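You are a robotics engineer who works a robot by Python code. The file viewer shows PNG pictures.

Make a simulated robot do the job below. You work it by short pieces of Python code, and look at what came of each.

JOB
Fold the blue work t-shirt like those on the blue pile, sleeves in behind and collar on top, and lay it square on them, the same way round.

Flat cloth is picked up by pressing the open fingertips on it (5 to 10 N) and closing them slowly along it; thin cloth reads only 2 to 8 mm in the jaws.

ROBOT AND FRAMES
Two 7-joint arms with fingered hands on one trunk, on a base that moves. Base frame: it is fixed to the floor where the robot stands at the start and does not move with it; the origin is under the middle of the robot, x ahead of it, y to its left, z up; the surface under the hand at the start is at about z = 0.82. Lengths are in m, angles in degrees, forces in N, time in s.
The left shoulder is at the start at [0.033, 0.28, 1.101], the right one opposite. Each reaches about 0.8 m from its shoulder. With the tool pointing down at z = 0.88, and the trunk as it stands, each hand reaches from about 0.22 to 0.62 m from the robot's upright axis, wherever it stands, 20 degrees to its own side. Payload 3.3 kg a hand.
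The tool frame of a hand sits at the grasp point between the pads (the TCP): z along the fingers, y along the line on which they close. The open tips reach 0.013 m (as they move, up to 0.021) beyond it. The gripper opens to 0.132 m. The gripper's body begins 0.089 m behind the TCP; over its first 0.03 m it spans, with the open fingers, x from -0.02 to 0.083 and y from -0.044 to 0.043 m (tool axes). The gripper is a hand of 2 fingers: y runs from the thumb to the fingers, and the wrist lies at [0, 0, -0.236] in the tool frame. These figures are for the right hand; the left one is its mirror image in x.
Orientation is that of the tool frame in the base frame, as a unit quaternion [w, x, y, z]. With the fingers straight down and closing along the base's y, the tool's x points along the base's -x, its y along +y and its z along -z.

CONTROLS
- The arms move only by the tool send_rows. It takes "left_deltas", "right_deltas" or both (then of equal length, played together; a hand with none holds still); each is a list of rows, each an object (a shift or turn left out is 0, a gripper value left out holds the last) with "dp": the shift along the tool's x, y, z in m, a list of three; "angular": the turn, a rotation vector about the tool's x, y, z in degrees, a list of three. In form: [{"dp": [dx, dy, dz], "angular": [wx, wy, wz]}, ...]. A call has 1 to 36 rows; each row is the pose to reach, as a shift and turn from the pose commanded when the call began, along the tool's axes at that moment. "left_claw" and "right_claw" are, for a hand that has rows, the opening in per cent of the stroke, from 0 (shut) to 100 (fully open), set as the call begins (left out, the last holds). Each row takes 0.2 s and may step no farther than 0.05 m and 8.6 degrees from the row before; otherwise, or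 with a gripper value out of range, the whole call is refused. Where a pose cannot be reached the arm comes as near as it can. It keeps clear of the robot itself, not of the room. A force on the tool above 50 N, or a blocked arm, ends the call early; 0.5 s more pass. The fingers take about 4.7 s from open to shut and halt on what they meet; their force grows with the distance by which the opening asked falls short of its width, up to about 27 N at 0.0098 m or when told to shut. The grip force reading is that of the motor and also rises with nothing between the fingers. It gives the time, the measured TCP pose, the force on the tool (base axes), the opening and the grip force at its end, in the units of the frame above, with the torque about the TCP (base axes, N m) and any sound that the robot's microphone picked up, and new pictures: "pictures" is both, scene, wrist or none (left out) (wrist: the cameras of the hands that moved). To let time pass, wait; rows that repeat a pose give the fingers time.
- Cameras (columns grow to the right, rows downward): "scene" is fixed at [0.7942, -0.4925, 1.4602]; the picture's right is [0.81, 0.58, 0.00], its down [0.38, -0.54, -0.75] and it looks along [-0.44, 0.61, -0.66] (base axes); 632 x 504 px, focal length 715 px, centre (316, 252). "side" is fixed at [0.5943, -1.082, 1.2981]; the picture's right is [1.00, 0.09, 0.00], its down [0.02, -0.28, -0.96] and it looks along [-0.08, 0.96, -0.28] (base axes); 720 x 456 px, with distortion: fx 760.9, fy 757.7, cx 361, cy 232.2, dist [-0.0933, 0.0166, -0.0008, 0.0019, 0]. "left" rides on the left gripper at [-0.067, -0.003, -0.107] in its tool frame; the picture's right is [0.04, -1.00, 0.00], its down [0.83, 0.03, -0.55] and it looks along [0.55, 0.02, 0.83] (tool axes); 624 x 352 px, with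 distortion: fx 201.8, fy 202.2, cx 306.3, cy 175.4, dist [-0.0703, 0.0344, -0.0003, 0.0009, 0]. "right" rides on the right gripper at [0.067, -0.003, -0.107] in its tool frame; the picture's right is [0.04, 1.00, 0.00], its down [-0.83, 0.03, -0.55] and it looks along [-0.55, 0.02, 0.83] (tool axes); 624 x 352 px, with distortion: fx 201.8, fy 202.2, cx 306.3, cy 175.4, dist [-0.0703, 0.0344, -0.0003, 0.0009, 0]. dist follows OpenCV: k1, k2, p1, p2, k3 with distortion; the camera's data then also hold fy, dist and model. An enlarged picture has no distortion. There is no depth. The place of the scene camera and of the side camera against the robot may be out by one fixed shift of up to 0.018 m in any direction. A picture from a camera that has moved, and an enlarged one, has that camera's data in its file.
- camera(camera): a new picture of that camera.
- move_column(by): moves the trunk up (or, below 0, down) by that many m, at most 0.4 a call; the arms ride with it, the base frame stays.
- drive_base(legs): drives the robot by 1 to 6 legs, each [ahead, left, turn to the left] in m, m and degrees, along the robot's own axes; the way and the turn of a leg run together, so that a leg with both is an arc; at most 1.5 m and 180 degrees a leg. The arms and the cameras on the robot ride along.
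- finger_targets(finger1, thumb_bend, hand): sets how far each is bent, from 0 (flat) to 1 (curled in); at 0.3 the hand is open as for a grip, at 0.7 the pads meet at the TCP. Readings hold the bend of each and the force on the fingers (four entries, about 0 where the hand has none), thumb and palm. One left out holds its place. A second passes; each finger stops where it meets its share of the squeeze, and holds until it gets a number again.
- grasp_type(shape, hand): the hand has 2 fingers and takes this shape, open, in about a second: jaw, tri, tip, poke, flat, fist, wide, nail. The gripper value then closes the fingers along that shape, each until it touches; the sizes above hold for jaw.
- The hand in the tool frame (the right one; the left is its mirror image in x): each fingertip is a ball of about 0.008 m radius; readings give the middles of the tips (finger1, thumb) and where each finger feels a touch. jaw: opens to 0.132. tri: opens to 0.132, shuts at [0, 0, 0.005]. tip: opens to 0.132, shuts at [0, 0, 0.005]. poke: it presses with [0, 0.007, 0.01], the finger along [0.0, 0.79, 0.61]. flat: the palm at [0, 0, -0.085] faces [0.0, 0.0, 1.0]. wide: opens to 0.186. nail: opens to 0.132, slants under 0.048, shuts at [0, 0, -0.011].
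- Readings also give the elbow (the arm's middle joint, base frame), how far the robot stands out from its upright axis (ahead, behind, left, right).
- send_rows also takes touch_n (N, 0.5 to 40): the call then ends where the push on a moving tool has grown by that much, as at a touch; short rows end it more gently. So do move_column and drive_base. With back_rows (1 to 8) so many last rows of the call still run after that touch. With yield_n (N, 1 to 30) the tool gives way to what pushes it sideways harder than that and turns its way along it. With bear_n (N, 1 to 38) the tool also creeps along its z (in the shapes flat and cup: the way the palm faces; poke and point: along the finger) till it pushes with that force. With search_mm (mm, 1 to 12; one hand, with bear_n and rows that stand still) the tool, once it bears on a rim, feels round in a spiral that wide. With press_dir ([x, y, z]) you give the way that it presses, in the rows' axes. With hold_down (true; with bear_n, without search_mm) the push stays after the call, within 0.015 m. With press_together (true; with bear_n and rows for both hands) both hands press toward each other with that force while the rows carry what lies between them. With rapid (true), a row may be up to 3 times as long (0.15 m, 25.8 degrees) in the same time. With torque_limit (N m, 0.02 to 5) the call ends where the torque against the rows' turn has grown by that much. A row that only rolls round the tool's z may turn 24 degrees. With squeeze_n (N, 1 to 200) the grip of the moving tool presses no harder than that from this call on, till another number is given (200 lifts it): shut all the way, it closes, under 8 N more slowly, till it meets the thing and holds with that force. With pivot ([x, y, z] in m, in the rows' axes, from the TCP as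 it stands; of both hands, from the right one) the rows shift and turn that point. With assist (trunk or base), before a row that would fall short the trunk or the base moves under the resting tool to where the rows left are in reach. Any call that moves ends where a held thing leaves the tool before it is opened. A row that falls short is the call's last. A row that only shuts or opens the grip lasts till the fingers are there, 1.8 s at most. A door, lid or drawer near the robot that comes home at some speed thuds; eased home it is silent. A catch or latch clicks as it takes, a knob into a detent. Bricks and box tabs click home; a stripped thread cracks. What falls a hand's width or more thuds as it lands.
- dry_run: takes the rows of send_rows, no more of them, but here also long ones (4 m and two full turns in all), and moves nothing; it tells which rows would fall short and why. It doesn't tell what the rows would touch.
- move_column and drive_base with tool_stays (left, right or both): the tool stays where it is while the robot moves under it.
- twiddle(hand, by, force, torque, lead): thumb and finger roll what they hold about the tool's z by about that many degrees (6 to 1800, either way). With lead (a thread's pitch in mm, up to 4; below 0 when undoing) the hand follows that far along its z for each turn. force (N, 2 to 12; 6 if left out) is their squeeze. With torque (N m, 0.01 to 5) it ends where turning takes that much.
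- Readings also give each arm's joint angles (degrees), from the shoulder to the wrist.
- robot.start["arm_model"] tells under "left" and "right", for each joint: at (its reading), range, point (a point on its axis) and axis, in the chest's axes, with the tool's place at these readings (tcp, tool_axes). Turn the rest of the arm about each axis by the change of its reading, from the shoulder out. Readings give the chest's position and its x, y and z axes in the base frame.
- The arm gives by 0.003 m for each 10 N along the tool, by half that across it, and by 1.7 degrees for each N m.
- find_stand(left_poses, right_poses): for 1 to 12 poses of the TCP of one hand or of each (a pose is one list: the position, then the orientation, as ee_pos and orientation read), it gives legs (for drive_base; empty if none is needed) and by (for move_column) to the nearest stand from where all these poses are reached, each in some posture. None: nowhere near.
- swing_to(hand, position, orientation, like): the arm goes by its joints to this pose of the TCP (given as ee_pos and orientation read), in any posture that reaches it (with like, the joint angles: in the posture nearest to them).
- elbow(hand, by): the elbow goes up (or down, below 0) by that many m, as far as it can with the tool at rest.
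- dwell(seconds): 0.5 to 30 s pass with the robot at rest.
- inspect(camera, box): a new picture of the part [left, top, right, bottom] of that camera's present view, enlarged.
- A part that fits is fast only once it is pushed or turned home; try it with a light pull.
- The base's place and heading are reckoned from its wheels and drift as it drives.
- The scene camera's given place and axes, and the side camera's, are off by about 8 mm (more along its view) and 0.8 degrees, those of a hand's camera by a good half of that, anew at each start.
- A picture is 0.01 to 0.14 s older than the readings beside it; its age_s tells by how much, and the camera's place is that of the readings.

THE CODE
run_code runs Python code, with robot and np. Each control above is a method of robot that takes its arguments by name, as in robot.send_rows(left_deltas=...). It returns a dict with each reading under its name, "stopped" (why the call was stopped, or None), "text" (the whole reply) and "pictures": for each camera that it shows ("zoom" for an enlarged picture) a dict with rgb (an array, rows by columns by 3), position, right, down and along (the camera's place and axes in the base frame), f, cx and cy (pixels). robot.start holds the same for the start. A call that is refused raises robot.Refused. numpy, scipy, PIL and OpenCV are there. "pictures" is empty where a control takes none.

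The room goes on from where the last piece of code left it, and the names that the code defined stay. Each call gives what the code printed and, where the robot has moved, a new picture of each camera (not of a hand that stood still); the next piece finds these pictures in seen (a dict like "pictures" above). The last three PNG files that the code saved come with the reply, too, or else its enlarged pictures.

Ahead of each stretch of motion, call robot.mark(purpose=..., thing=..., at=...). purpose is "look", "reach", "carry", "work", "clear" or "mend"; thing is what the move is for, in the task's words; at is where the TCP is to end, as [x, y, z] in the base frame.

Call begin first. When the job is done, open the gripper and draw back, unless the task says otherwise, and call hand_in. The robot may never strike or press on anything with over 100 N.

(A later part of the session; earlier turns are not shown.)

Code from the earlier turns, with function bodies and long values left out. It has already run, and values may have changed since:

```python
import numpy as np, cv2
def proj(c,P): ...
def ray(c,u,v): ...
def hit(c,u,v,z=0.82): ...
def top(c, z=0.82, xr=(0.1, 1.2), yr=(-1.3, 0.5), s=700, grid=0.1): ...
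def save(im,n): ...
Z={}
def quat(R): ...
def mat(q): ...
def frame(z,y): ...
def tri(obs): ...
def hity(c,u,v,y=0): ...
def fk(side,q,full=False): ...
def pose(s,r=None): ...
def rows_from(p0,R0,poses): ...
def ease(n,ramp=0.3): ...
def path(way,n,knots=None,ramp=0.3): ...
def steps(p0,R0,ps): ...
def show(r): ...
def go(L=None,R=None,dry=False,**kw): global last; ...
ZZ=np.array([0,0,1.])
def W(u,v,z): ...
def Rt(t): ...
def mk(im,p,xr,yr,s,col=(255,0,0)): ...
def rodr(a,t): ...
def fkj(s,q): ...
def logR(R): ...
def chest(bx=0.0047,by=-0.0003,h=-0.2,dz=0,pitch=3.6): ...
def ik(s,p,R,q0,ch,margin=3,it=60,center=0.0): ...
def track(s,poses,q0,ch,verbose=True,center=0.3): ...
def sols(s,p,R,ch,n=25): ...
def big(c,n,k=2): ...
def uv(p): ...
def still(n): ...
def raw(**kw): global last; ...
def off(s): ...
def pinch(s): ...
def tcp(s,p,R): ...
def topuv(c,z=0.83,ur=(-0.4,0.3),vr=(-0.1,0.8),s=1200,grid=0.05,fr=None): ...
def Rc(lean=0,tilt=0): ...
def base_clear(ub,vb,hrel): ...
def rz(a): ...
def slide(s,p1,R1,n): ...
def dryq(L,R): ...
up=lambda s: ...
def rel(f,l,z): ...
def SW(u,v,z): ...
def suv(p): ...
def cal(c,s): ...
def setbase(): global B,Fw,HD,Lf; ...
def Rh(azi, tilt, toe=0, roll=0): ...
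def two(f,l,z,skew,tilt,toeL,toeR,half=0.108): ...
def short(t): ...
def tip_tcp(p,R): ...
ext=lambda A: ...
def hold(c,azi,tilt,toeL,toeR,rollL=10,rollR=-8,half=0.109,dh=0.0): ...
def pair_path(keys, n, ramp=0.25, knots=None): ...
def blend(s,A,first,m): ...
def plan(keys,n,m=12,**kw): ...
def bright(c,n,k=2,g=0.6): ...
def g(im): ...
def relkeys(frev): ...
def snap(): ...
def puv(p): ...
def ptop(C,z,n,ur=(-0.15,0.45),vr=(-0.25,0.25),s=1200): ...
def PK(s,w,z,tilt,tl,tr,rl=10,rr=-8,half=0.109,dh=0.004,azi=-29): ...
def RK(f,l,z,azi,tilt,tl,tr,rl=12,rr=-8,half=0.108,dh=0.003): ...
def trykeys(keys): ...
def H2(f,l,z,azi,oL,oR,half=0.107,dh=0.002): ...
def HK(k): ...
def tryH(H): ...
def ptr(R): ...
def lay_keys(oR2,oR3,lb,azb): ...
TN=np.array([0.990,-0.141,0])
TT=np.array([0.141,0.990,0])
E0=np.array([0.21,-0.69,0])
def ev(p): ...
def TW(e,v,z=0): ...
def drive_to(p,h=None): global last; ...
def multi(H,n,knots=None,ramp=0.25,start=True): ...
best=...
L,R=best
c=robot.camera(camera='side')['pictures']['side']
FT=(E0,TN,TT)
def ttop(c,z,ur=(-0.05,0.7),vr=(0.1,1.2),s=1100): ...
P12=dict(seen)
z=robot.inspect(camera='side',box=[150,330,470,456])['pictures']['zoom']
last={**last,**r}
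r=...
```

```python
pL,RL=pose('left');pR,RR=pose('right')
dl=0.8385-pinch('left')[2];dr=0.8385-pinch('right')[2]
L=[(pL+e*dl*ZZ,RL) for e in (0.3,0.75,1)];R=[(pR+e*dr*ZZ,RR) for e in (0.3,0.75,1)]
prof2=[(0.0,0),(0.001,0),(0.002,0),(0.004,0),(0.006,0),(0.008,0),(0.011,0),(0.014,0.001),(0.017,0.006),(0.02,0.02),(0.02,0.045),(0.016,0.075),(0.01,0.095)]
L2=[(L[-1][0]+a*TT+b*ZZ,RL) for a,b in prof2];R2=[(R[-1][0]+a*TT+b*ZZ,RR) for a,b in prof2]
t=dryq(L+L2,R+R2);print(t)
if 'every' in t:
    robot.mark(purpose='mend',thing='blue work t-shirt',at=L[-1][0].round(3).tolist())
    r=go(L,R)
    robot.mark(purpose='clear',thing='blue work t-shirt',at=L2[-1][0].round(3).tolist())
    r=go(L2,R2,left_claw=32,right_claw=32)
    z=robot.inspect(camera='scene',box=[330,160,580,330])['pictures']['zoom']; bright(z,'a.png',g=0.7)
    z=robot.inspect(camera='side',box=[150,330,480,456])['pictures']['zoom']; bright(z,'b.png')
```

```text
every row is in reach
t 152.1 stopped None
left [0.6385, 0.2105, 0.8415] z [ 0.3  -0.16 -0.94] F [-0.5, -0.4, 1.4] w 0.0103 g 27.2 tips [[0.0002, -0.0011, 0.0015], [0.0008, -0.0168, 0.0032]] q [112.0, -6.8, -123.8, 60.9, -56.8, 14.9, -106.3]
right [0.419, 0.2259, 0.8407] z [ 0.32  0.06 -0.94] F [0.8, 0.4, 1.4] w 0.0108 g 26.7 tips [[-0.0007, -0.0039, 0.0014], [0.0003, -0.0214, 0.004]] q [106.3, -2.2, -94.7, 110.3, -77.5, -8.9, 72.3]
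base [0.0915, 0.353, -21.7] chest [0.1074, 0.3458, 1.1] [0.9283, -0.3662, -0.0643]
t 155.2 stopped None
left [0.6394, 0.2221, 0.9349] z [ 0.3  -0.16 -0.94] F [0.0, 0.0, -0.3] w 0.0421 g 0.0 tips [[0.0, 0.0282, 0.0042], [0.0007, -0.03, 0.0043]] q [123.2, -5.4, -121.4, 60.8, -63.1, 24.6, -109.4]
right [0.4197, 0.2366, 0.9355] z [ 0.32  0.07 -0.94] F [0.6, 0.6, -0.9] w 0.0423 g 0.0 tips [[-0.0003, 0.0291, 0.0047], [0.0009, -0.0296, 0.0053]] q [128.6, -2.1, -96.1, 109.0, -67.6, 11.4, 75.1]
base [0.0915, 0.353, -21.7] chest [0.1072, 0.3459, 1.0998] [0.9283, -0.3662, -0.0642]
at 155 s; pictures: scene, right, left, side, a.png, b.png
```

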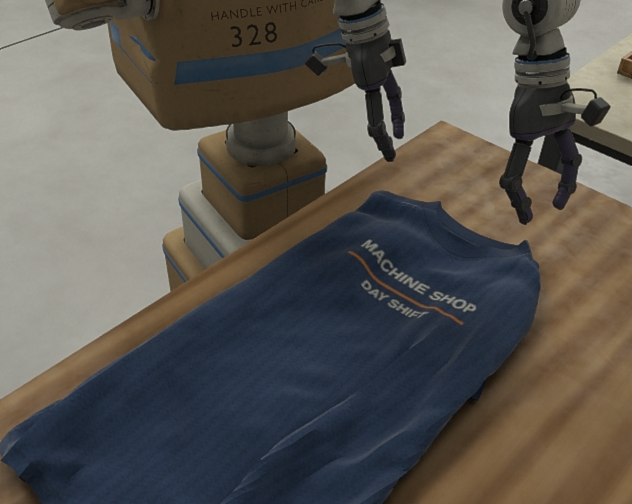

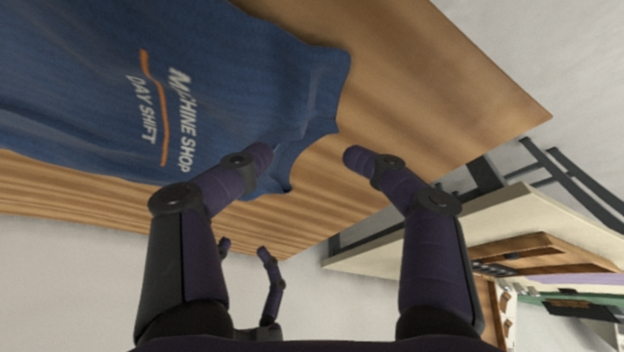

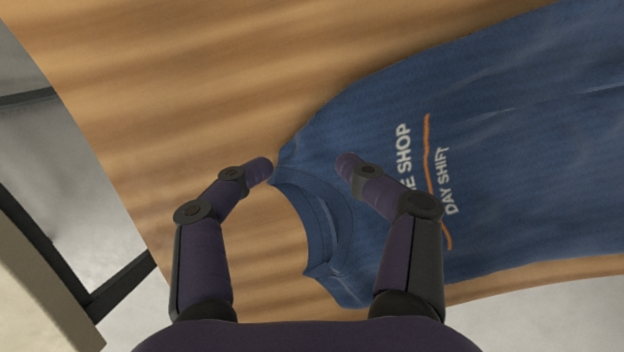

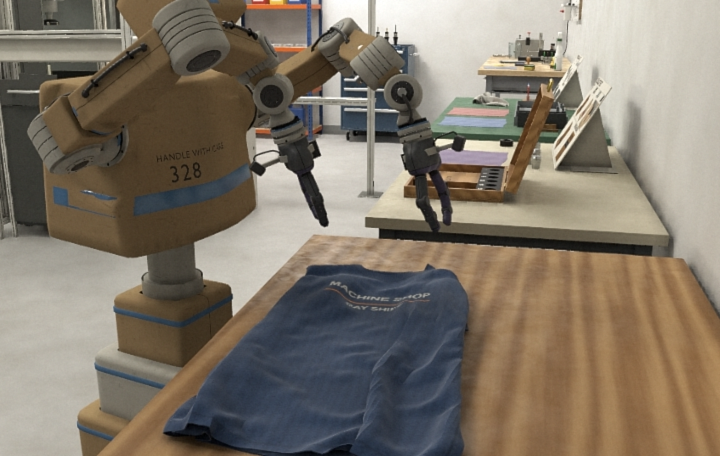

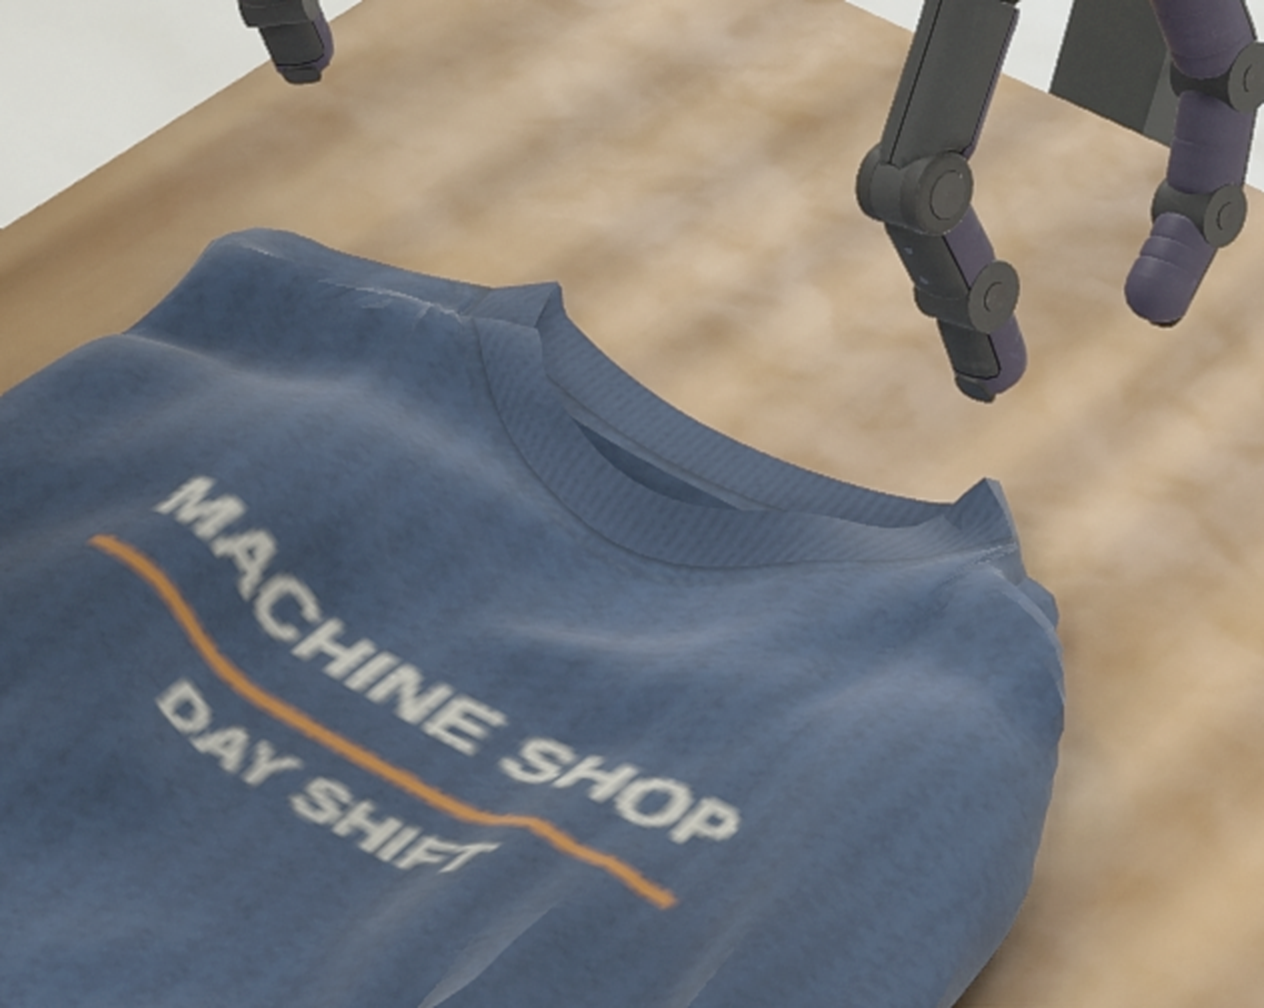

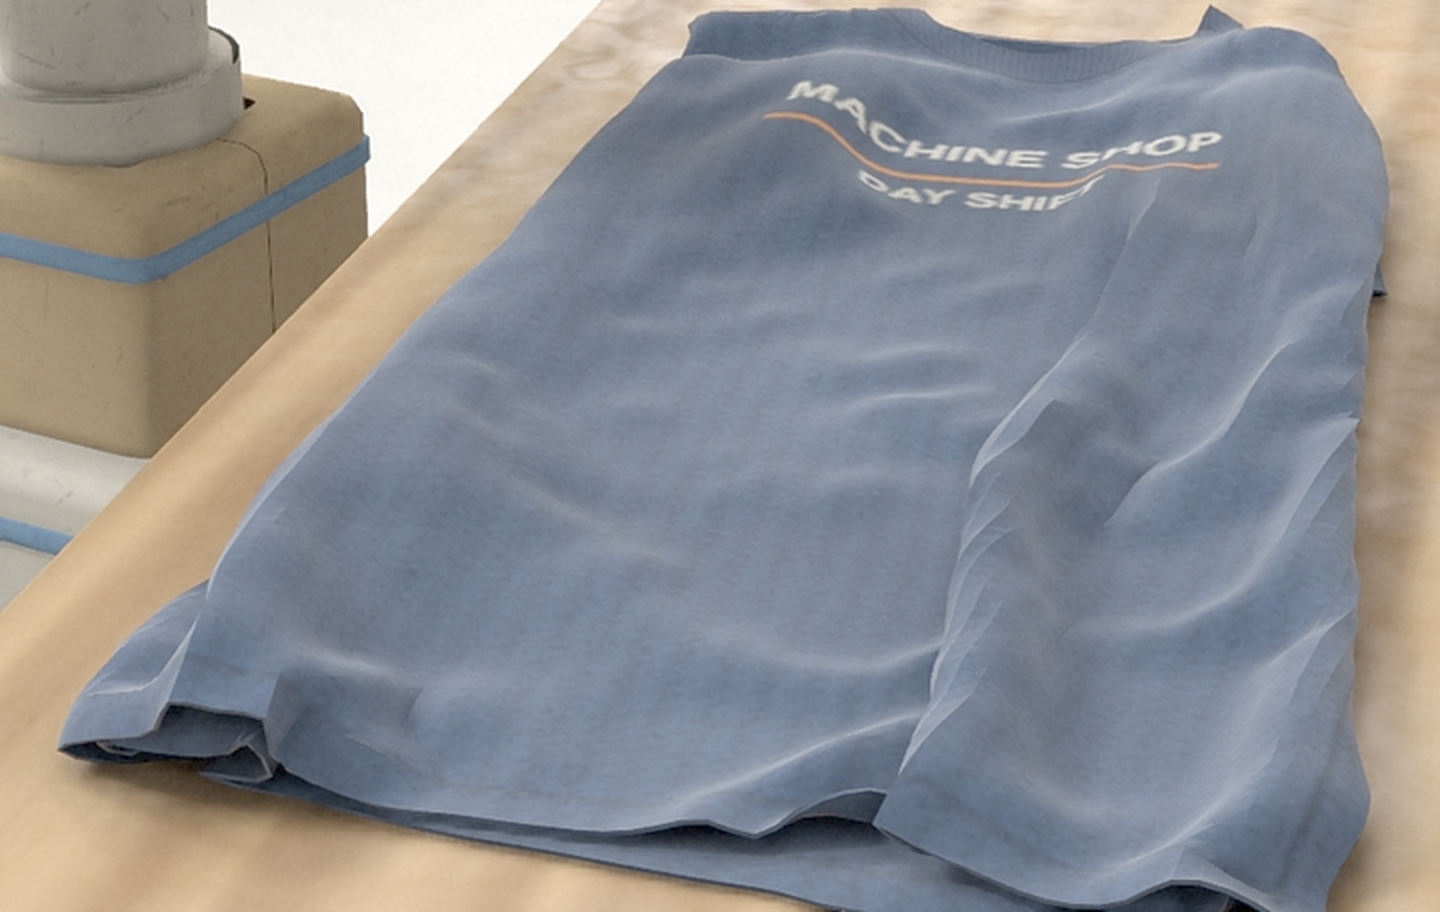

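```python
P13=dict(seen)
robot.mark(purpose='reach',thing='blue work t-shirt',at=TW(0.30,0.95,0.836).round(3).tolist())
r=drive_to(TW(-0.185,0.65),-8.1)
AZ=-8.1
def Rn(t,toe=0,roll=0): return Rh(AZ,t,toe,roll)
H=[((TW(0.295,0.95,0.905),Rn(0)),(TW(0.30,0.345,0.915),Rn(0)))]
L,R=multi(H,19,ramp=0.25)
print(steps(*pose('left'),L),steps(*pose('right'),R))
t=dryq(L,R);print(t)
if 'every' in t: r=go(L,R,right_claw=42)
```

```text
leg 0.122 -0.355 13.6
t 157.6 stopped None
left [0.6869, -0.0105, 0.9353] z [ 0.33 -0.09 -0.94] F [0.0, 0.0, -0.2] w 0.0421 g 0.0 tips [[0.0, 0.0282, 0.0042], [0.0007, -0.03, 0.0043]] q [123.3, -5.4, -121.4, 60.9, -63.2, 24.6, -109.4]
right [0.4701, -0.05, 0.9355] z [ 0.3   0.14 -0.94] F [0.4, 0.5, -0.9] w 0.0423 g 0.1 tips [[-0.0003, 0.0291, 0.0047], [0.0009, -0.0296, 0.0053]] q [128.6, -2.1, -96.0, 109.0, -67.7, 11.4, 75.2]
base [0.124, -0.0178, -7.5] chest [0.1406, -0.0197, 1.0998] [0.9895, -0.1297, -0.0642]
base e,v [-0.1799  0.6534  0.    ]
(np.float64(0.015563919864871094), np.float64(6.208631510390449)) (np.float64(0.024101293845050935), np.float64(3.5823475650714043))
every row is in reach
t 161.9 stopped None
left [0.6358, 0.209, 0.9051] z [ 0. -0. -1.] F [0.2, -0.2, -0.1] w 0.0421 g 0.1 tips [[0.0, 0.0282, 0.0042], [0.0007, -0.03, 0.0043]] q [124.8, 23.4, -125.6, 76.0, -75.5, 32.5, -42.8]
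right [0.5559, -0.3917, 0.9147] z [ 0.  0. -1.] F [-0.4, -0.2, 0.0] w 0.0552 g 0.0 tips [[0.0, 0.0368, 0.0049], [0.0001, -0.0363, 0.0053]] q [129.4, 24.2, -133.5, 77.5, -70.4, 36.9, -41.8]
base [0.1239, -0.0176, -7.5] chest [0.141, -0.0207, 1.0998] [0.9895, -0.1295, -0.0648]
at 162 s; pictures: scene, right, left, side
```

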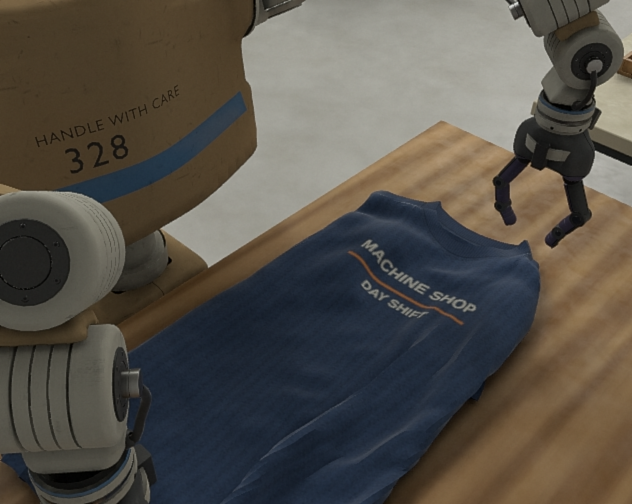

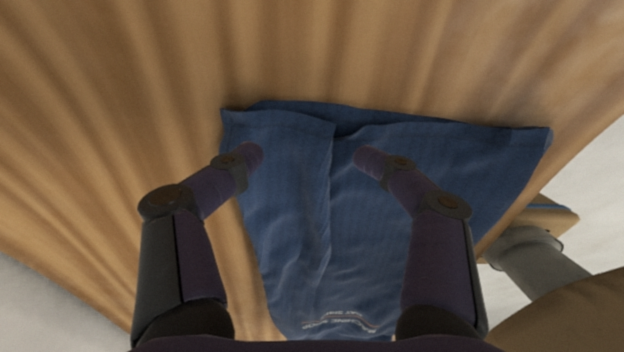

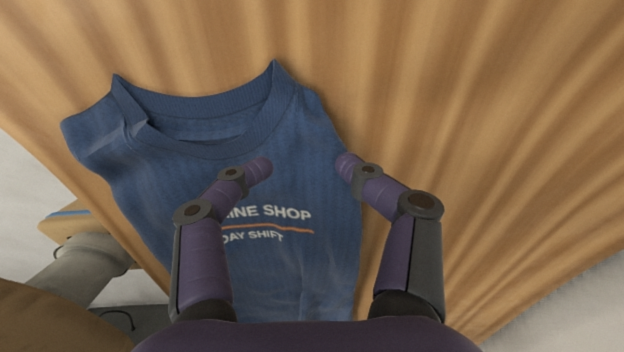

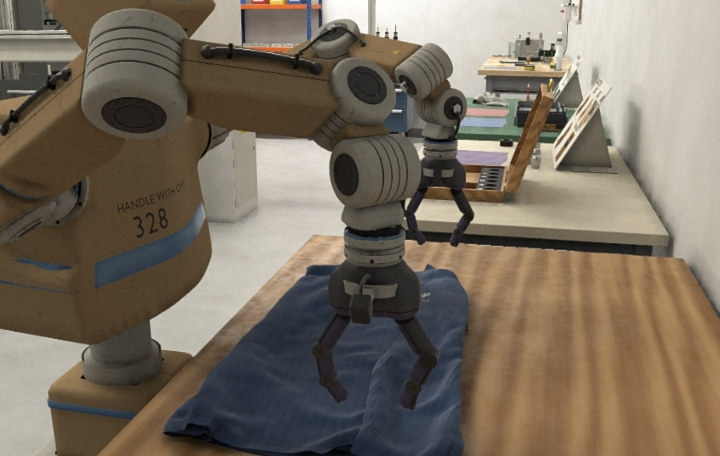

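```python
P14=dict(seen)
z=robot.inspect(camera='right',box=[200,80,400,190])['pictures']['zoom']; bright(z,'a.png',g=0.55);Z['r14']=cal(z,'right')
z=robot.inspect(camera='left',box=[220,45,400,165])['pictures']['zoom']; bright(z,'b.png',g=0.55);Z['l14']=cal(z,'left')
a=topuv(cal(P14['left'],'left'),0.83,ur=(0.0,0.45),vr=(0.75,1.05),s=1800,fr=FT,grid=0.025)
b=topuv(cal(P14['right'],'right'),0.826,ur=(0.0,0.45),vr=(0.25,0.6),s=1800,fr=FT,grid=0.025)
save(np.hstack([a,b]),'t1.png')
```

```text
at 162 s; pictures: a.png, b.png, t1.png
```

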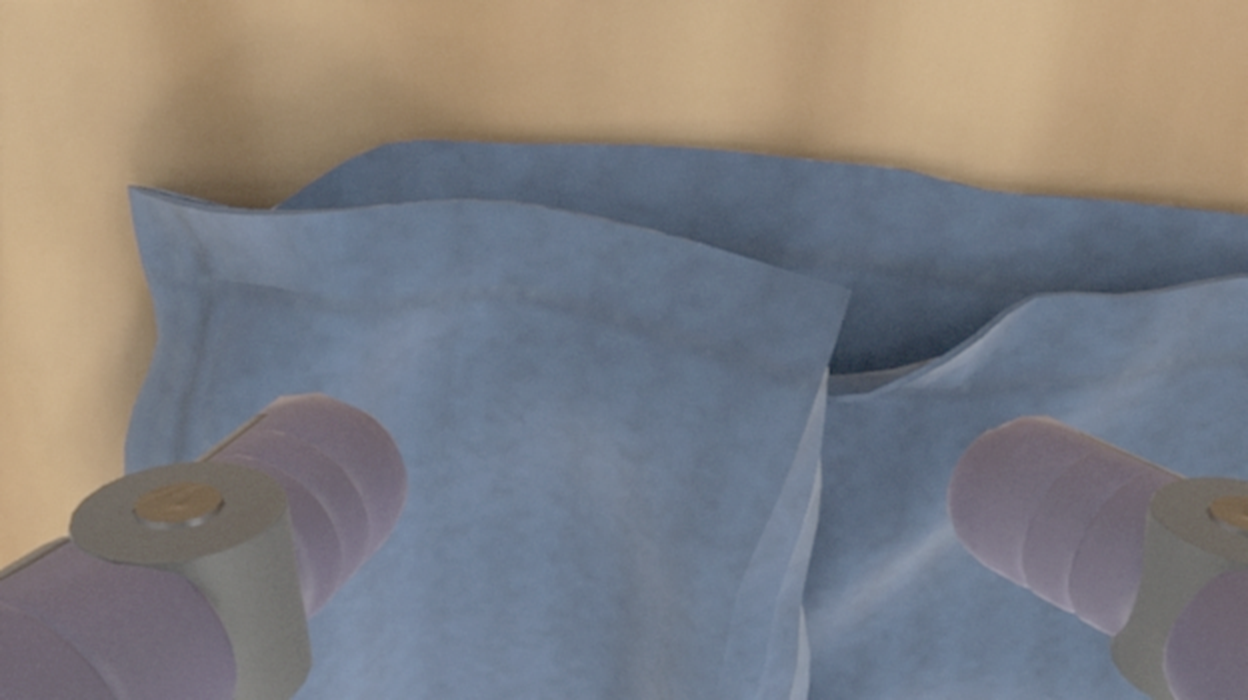

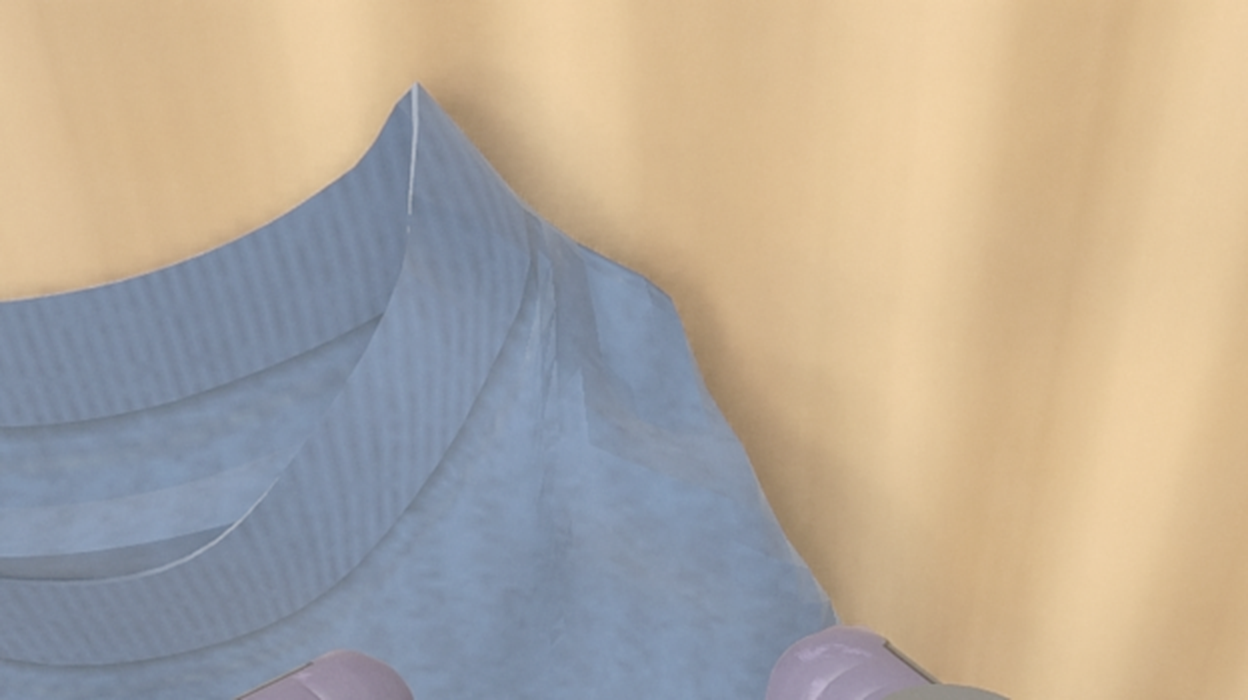

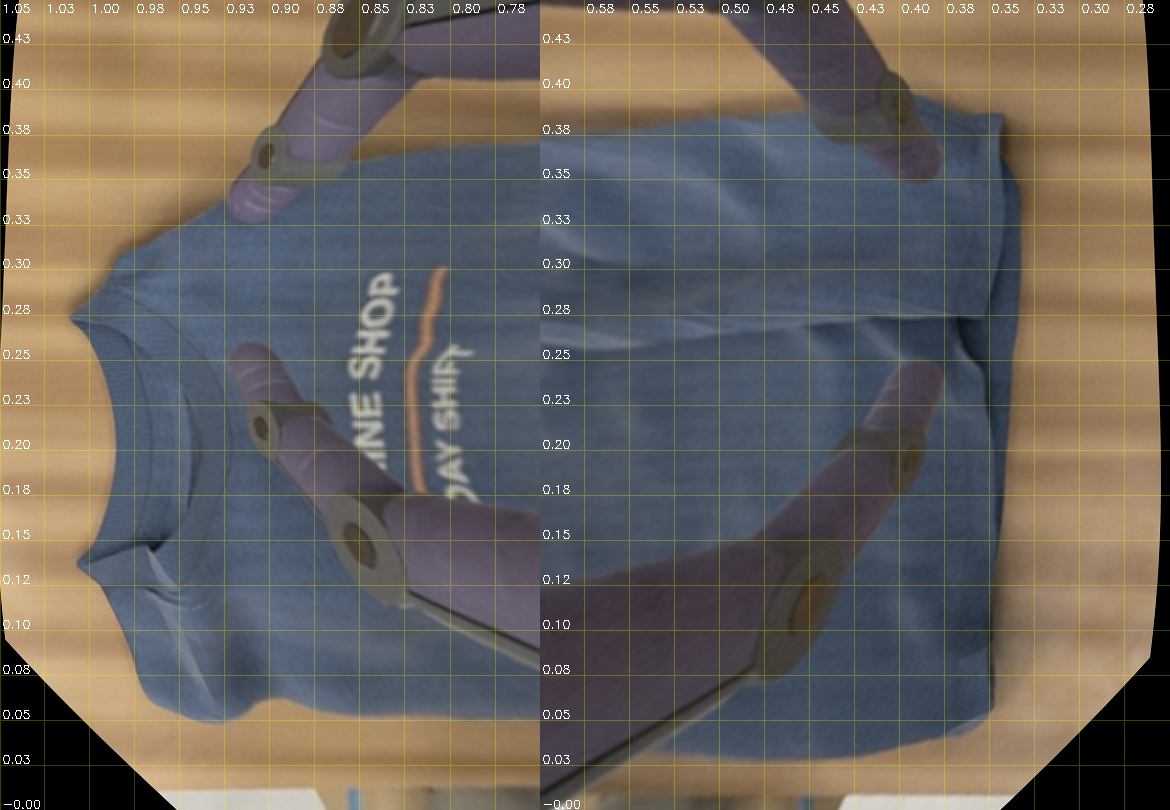

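```python
c=Z['r14']
for k,a,zs in [('corner',(128,186),(0.828,0.84)),('seam',(205,300),(0.828,0.838)),('edge2',(125,460),(0.826,0.834)),('backturn',(270,210),(0.823,)),('backturn2',(385,145),(0.823,)),('pleat',(850,290),(0.83,0.838))]:
    print(k,[ev(hit(c,a[0]/2,a[1]/2,z)) for z in zs])
z=robot.inspect(camera='side',box=[330,380,480,456])['pictures']['zoom']; bright(z,'a.png',g=0.5);Z['s14']=z
print(ev(hit(P14['side'],463,453,0.835)),ev(hit(P14['side'],166,432,0.83)))
```

```text
corner [array([0.3856, 0.3416, 0.828 ]), array([0.3805, 0.3382, 0.84  ])]
seam [array([0.3768, 0.3595, 0.828 ]), array([0.373 , 0.3557, 0.838 ])]
edge2 [array([0.397 , 0.3905, 0.826 ]), array([0.3931, 0.3862, 0.834 ])]
backturn [array([0.3657, 0.346 , 0.823 ])]
backturn2 [array([0.3463, 0.3352, 0.823 ])]
pleat [array([0.2724, 0.353 , 0.83  ]), array([0.2737, 0.3503, 0.838 ])]
[0.382 0.39  0.835] [0.0433 0.3617 0.83  ]
at 162 s; pictures: a.png
```

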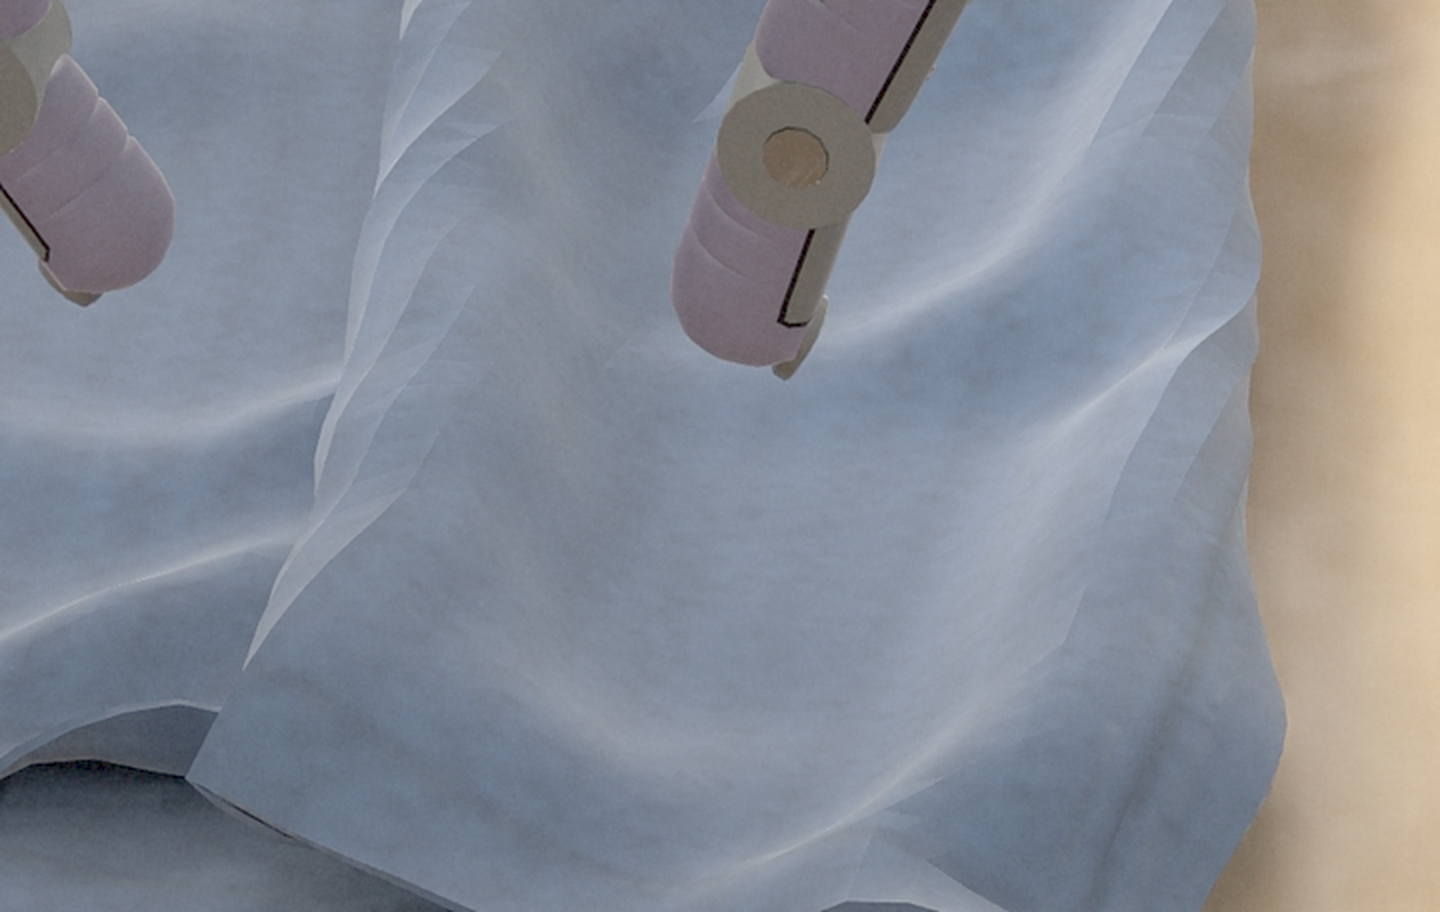

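```python
gl=TW(0.328,0.945,0.838);gr=TW(0.287,0.382,0.837)
L=path([pose('left'),tip_tcp(gl,Rn(-3))],6);R=path([pose('right'),tip_tcp(gr,Rn(0))],6)
t=dryq(ext(L),ext(R));print(t)
if 'every' in t:
    robot.mark(purpose='reach',thing='blue work t-shirt',at=gl.round(3).tolist())
    r=go(L,R)
    r=raw(left_deltas=still(7),right_deltas=still(7),bear_n=8)
    for cam in ('right','left'):
        z=robot.inspect(camera=cam,box=[200,80,420,205])['pictures']['zoom']; bright(z,cam+'.png',g=0.65)
    print(ev(pinch('left')),ev(pinch('right')))
```

```text
every row is in reach
t 164.1 stopped None
left [0.6688, 0.1985, 0.8424] z [-0.05  0.01 -1.  ] F [0.0, -0.1, 0.1] w 0.0421 g 0.0 tips [[0.0, 0.0282, 0.0042], [0.0007, -0.03, 0.0043]] q [113.0, 12.4, -133.7, 54.1, -71.0, 39.8, -50.7]
right [0.548, -0.3523, 0.8419] z [ 0. -0. -1.] F [-0.3, 0.0, 0.1] w 0.0552 g 0.1 tips [[0.0, 0.0368, 0.0049], [0.0001, -0.0363, 0.0053]] q [120.2, 24.6, -128.4, 85.7, -65.0, 25.6, -30.8]
base [0.1239, -0.0176, -7.5] chest [0.1413, -0.0209, 1.0998] [0.9894, -0.1295, -0.0651]
t 165.9 stopped None
left [0.6678, 0.1991, 0.8358] z [-0.05  0.01 -1.  ] F [1.2, 1.0, 7.9] w 0.0421 g 0.1 tips [[0.0006, 0.0281, 0.0056], [0.0007, -0.03, 0.0043]] q [112.1, 12.5, -133.5, 54.0, -70.4, 39.1, -50.4]
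right [0.548, -0.3525, 0.8355] z [-0.  0. -1.] F [-0.8, -0.3, 8.9] w 0.0557 g 0.1 tips [[0.0, 0.0368, 0.0049], [0.0001, -0.0363, 0.0053]] q [119.1, 24.2, -128.6, 84.6, -64.6, 25.6, -31.2]
base [0.1239, -0.0176, -7.5] chest [0.1399, -0.0206, 1.0999] [0.9895, -0.1295, -0.0638]
[0.3286 0.9441 0.8308] [0.2868 0.3817 0.8304]
at 166 s; pictures: scene, right, left, side, right.png, left.png
```

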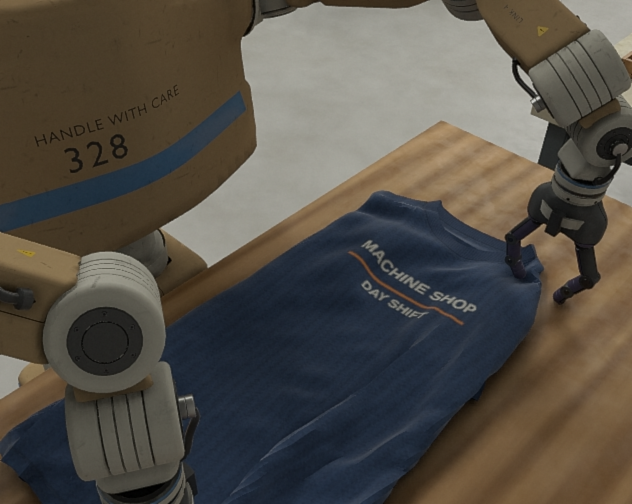

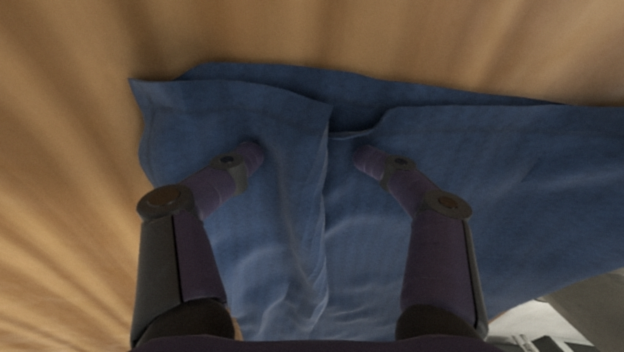

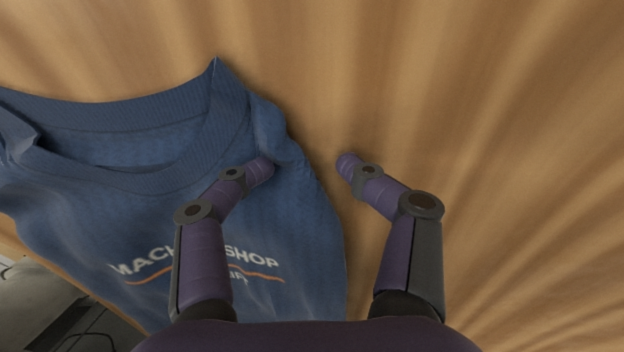

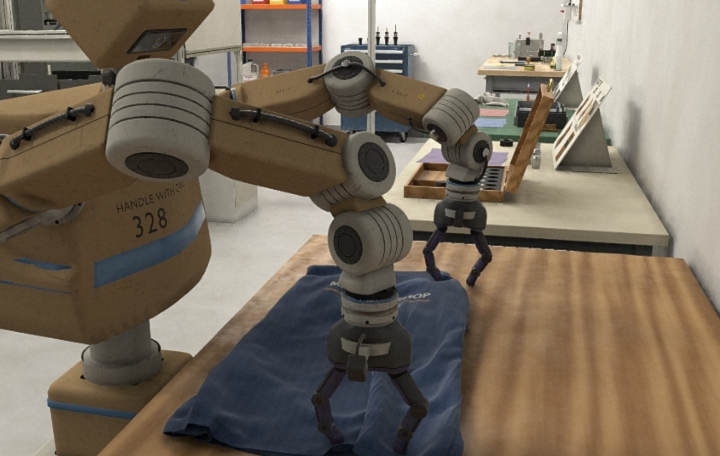

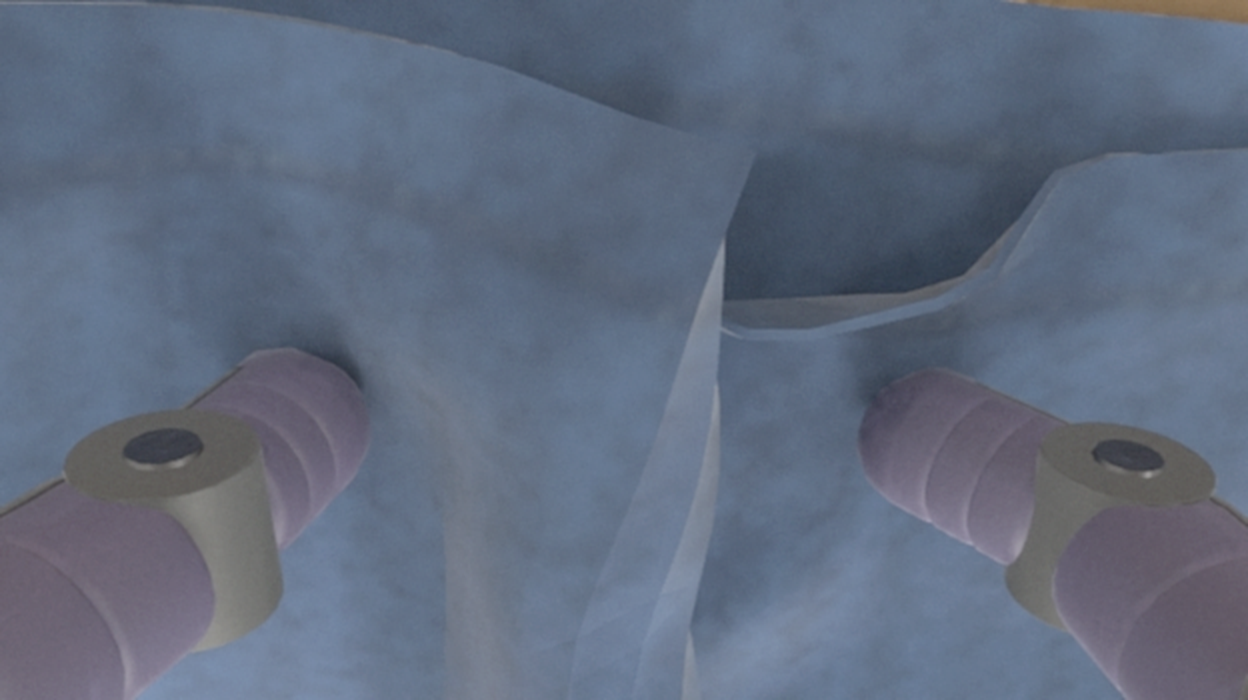

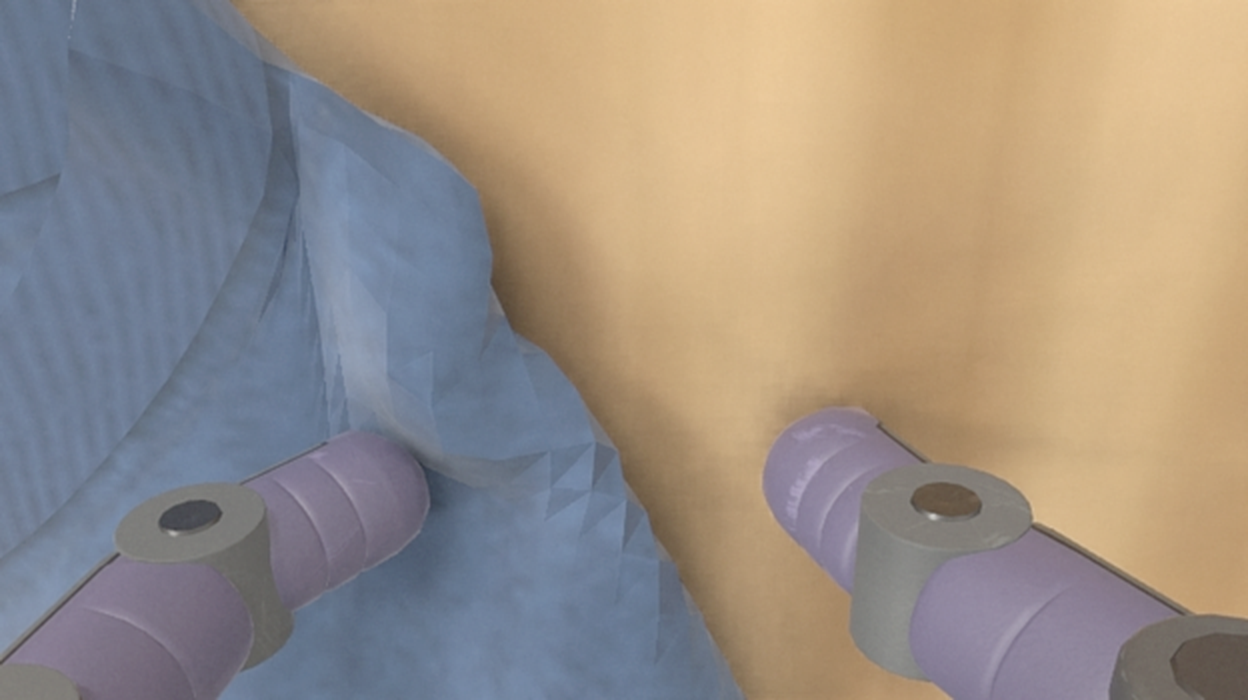

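```python
import inspect as _i
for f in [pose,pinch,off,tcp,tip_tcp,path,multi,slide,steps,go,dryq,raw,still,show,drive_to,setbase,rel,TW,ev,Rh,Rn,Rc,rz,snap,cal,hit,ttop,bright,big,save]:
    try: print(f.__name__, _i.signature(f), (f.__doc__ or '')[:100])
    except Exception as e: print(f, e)
print({k:(v if k not in('pictures','text') else '') for k,v in last.items()})
a=robot.camera(camera='scene'); b=robot.camera(camera='side')
from PIL import Image
Image.fromarray(a['pictures']['scene']['rgb']).save('s0.png'); Image.fromarray(b['pictures']['side']['rgb']).save('s1.png')
```

```text
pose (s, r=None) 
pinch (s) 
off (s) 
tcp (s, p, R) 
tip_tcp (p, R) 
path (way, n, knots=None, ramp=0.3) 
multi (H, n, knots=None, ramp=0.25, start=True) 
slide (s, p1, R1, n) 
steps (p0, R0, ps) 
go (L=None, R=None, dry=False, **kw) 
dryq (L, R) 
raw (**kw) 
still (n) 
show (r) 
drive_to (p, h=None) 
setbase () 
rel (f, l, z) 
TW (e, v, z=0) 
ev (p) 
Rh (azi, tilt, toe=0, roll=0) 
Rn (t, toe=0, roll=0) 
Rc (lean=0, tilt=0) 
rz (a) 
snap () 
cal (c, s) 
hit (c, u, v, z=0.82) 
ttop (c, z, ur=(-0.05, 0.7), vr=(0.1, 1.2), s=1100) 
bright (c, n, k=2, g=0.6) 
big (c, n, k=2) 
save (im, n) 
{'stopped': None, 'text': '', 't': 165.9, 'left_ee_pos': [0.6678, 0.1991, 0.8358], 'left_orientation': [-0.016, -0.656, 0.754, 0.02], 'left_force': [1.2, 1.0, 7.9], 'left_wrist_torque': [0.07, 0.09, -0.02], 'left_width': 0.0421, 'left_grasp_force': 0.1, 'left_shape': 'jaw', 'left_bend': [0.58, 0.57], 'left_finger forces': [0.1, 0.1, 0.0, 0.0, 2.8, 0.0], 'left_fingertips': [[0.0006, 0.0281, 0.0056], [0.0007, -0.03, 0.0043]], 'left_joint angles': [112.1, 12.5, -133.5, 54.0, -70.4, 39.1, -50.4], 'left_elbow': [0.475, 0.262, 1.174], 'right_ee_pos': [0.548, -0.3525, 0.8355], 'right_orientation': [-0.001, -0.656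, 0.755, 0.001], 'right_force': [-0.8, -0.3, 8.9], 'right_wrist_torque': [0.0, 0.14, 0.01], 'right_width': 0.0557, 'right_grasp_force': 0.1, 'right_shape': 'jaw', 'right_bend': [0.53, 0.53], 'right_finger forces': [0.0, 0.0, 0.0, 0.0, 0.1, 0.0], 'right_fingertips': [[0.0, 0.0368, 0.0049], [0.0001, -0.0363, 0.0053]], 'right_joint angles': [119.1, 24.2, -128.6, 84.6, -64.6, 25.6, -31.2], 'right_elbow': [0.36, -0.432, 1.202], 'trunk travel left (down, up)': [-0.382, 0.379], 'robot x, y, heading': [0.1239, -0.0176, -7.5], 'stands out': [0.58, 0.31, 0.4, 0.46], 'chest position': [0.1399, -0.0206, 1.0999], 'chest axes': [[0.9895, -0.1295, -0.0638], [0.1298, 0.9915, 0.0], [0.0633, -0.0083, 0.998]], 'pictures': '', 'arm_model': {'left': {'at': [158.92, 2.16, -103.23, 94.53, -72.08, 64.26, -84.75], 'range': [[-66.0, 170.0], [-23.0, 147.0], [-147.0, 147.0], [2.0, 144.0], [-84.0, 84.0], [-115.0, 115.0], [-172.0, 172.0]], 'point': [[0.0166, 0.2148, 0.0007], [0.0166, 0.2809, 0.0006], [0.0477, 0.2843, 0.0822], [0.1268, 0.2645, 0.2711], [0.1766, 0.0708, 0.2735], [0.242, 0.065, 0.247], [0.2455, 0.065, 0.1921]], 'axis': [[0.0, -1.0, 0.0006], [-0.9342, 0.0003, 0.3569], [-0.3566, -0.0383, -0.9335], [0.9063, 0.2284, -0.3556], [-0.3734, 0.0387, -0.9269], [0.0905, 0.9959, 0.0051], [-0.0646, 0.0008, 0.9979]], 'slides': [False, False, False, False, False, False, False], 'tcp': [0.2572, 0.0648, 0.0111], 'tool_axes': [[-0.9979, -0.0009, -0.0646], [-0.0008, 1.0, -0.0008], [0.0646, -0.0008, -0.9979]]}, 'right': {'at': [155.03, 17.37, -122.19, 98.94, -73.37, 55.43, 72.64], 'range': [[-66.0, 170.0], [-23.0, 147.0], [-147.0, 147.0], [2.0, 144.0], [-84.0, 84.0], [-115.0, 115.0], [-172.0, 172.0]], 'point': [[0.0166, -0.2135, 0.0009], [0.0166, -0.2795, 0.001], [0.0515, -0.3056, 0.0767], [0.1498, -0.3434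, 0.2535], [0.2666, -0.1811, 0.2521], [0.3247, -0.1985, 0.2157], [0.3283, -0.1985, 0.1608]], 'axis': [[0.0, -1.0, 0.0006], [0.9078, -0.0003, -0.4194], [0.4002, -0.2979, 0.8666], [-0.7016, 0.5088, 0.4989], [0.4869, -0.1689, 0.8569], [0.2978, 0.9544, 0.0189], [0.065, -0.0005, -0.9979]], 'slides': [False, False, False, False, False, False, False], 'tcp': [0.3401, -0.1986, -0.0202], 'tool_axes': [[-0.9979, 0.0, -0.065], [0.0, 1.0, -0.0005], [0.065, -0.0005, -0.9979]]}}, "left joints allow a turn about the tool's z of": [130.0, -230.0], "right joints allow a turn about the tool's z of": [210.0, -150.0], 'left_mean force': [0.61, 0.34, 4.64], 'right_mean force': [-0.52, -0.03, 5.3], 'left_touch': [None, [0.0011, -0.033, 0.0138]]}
at 166 s; pictures: s0.png, s1.png
```

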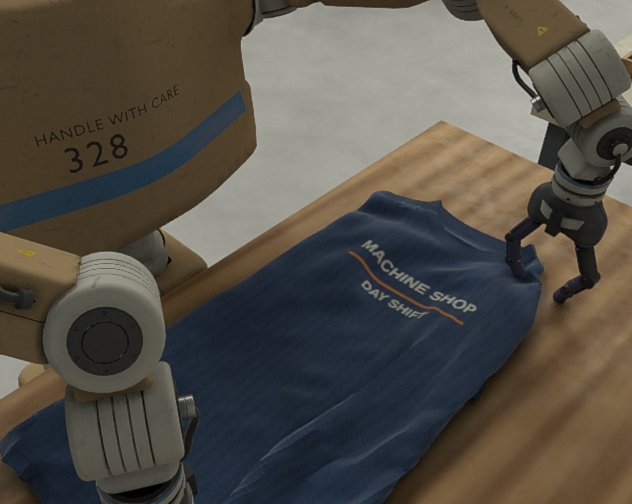

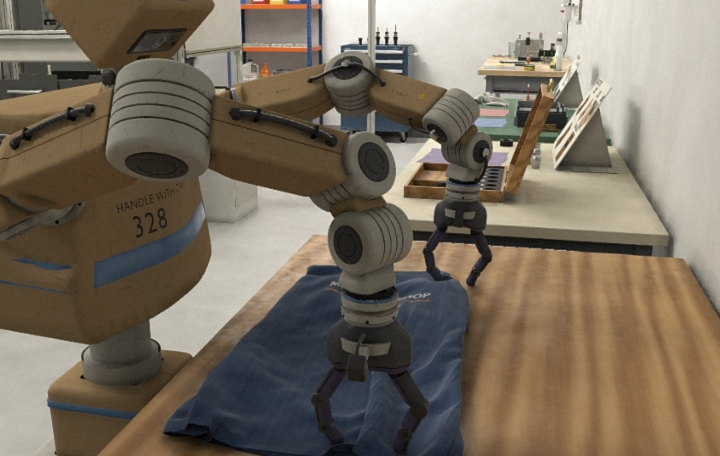

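```python
robot.mark(purpose='work',thing='blue work t-shirt',at=[float(x) for x in last['left_ee_pos']])
r=raw(left_deltas=still(11),right_deltas=still(11),bear_n=8,left_claw=0,right_claw=0)
print(last['left_width'],last['right_width'],last['left_grasp_force'],last['right_grasp_force'],last['left_force'],last['right_force'])
print(ev(pinch('left')),ev(pinch('right')),pinch('left'),pinch('right'))
C=snap()
print(type(C), C.keys() if hasattr(C,'keys') else len(C))
```

```text
t 171.1 stopped None
left [0.6667, 0.199, 0.8336] z [-0.06  0.01 -1.  ] F [-0.6, 0.5, 7.6] w 0.0106 g 26.8 tips [[0.0003, 0.0184, 0.0029], [0.0005, 0.0028, 0.0013]] q [111.9, 12.6, -133.5, 54.1, -70.3, 39.1, -50.3]
right [0.5481, -0.3527, 0.8333] z [-0.  0. -1.] F [-0.1, -0.3, 8.2] w 0.0122 g 27.3 tips [[-0.0001, 0.0235, 0.0036], [0.0, 0.0059, 0.0016]] q [118.7, 24.3, -128.6, 84.6, -64.5, 25.3, -31.3]
base [0.1239, -0.0176, -7.5] chest [0.1399, -0.0207, 1.0999] [0.9895, -0.1295, -0.0638]
0.0106 0.0122 26.8 27.3 [-0.6, 0.5, 7.6] [-0.1, -0.3, 8.2]
[0.3161 0.9441 0.8321] [0.2725 0.3816 0.8307] [0.65604579 0.20008744 0.83210491] [ 0.53354761 -0.35059389  0.83072226]
<class 'dict'> dict_keys(['left', 'right'])
at 171 s; pictures: scene, right, left, side
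```

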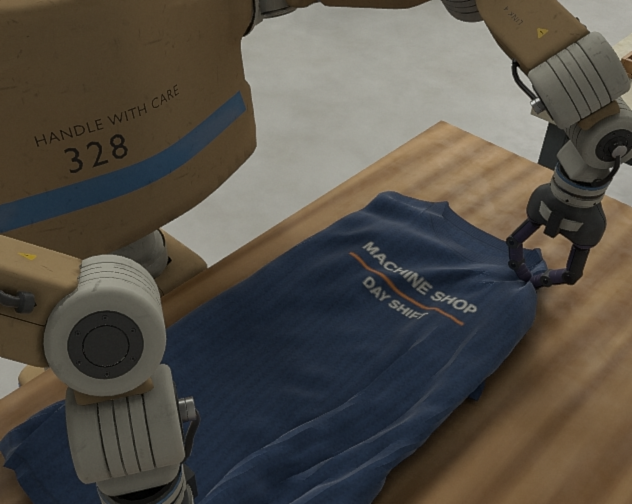

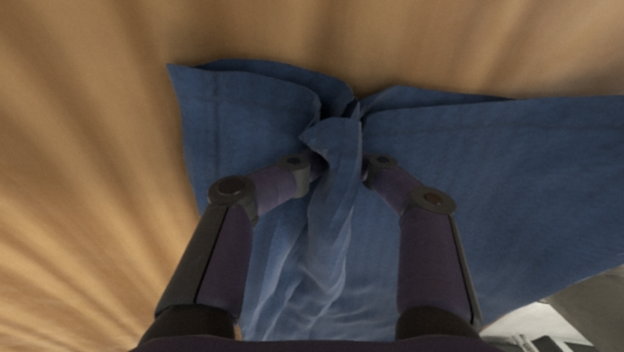

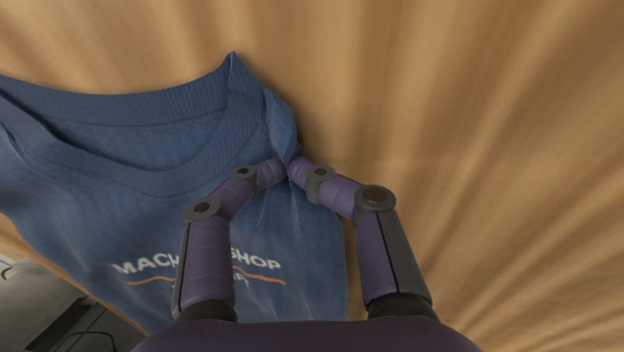

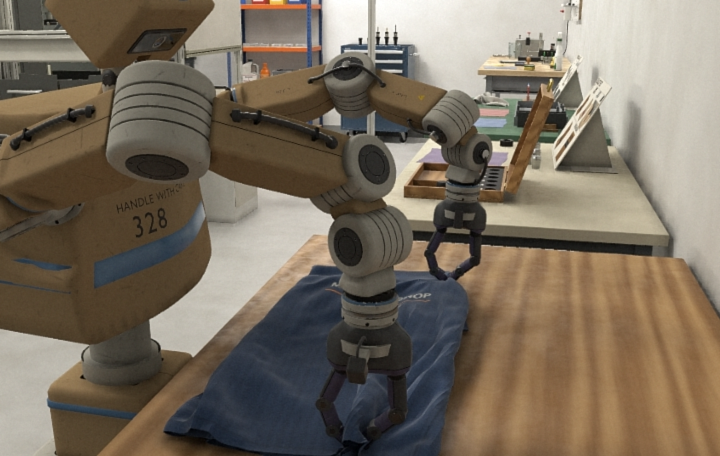

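```python
a=robot.inspect(camera='left',box=[200,30,380,220]); b=robot.inspect(camera='right',box=[160,40,460,220])
c=robot.inspect(camera='scene',box=[440,180,600,340])
for n,x in (('z0',a),('z1',b),('z2',c)):
    bright(x['pictures']['zoom'],n+'.png',k=1,g=0.7)
```

```text
at 175 s; pictures: z0.png, z1.png, z2.png
```

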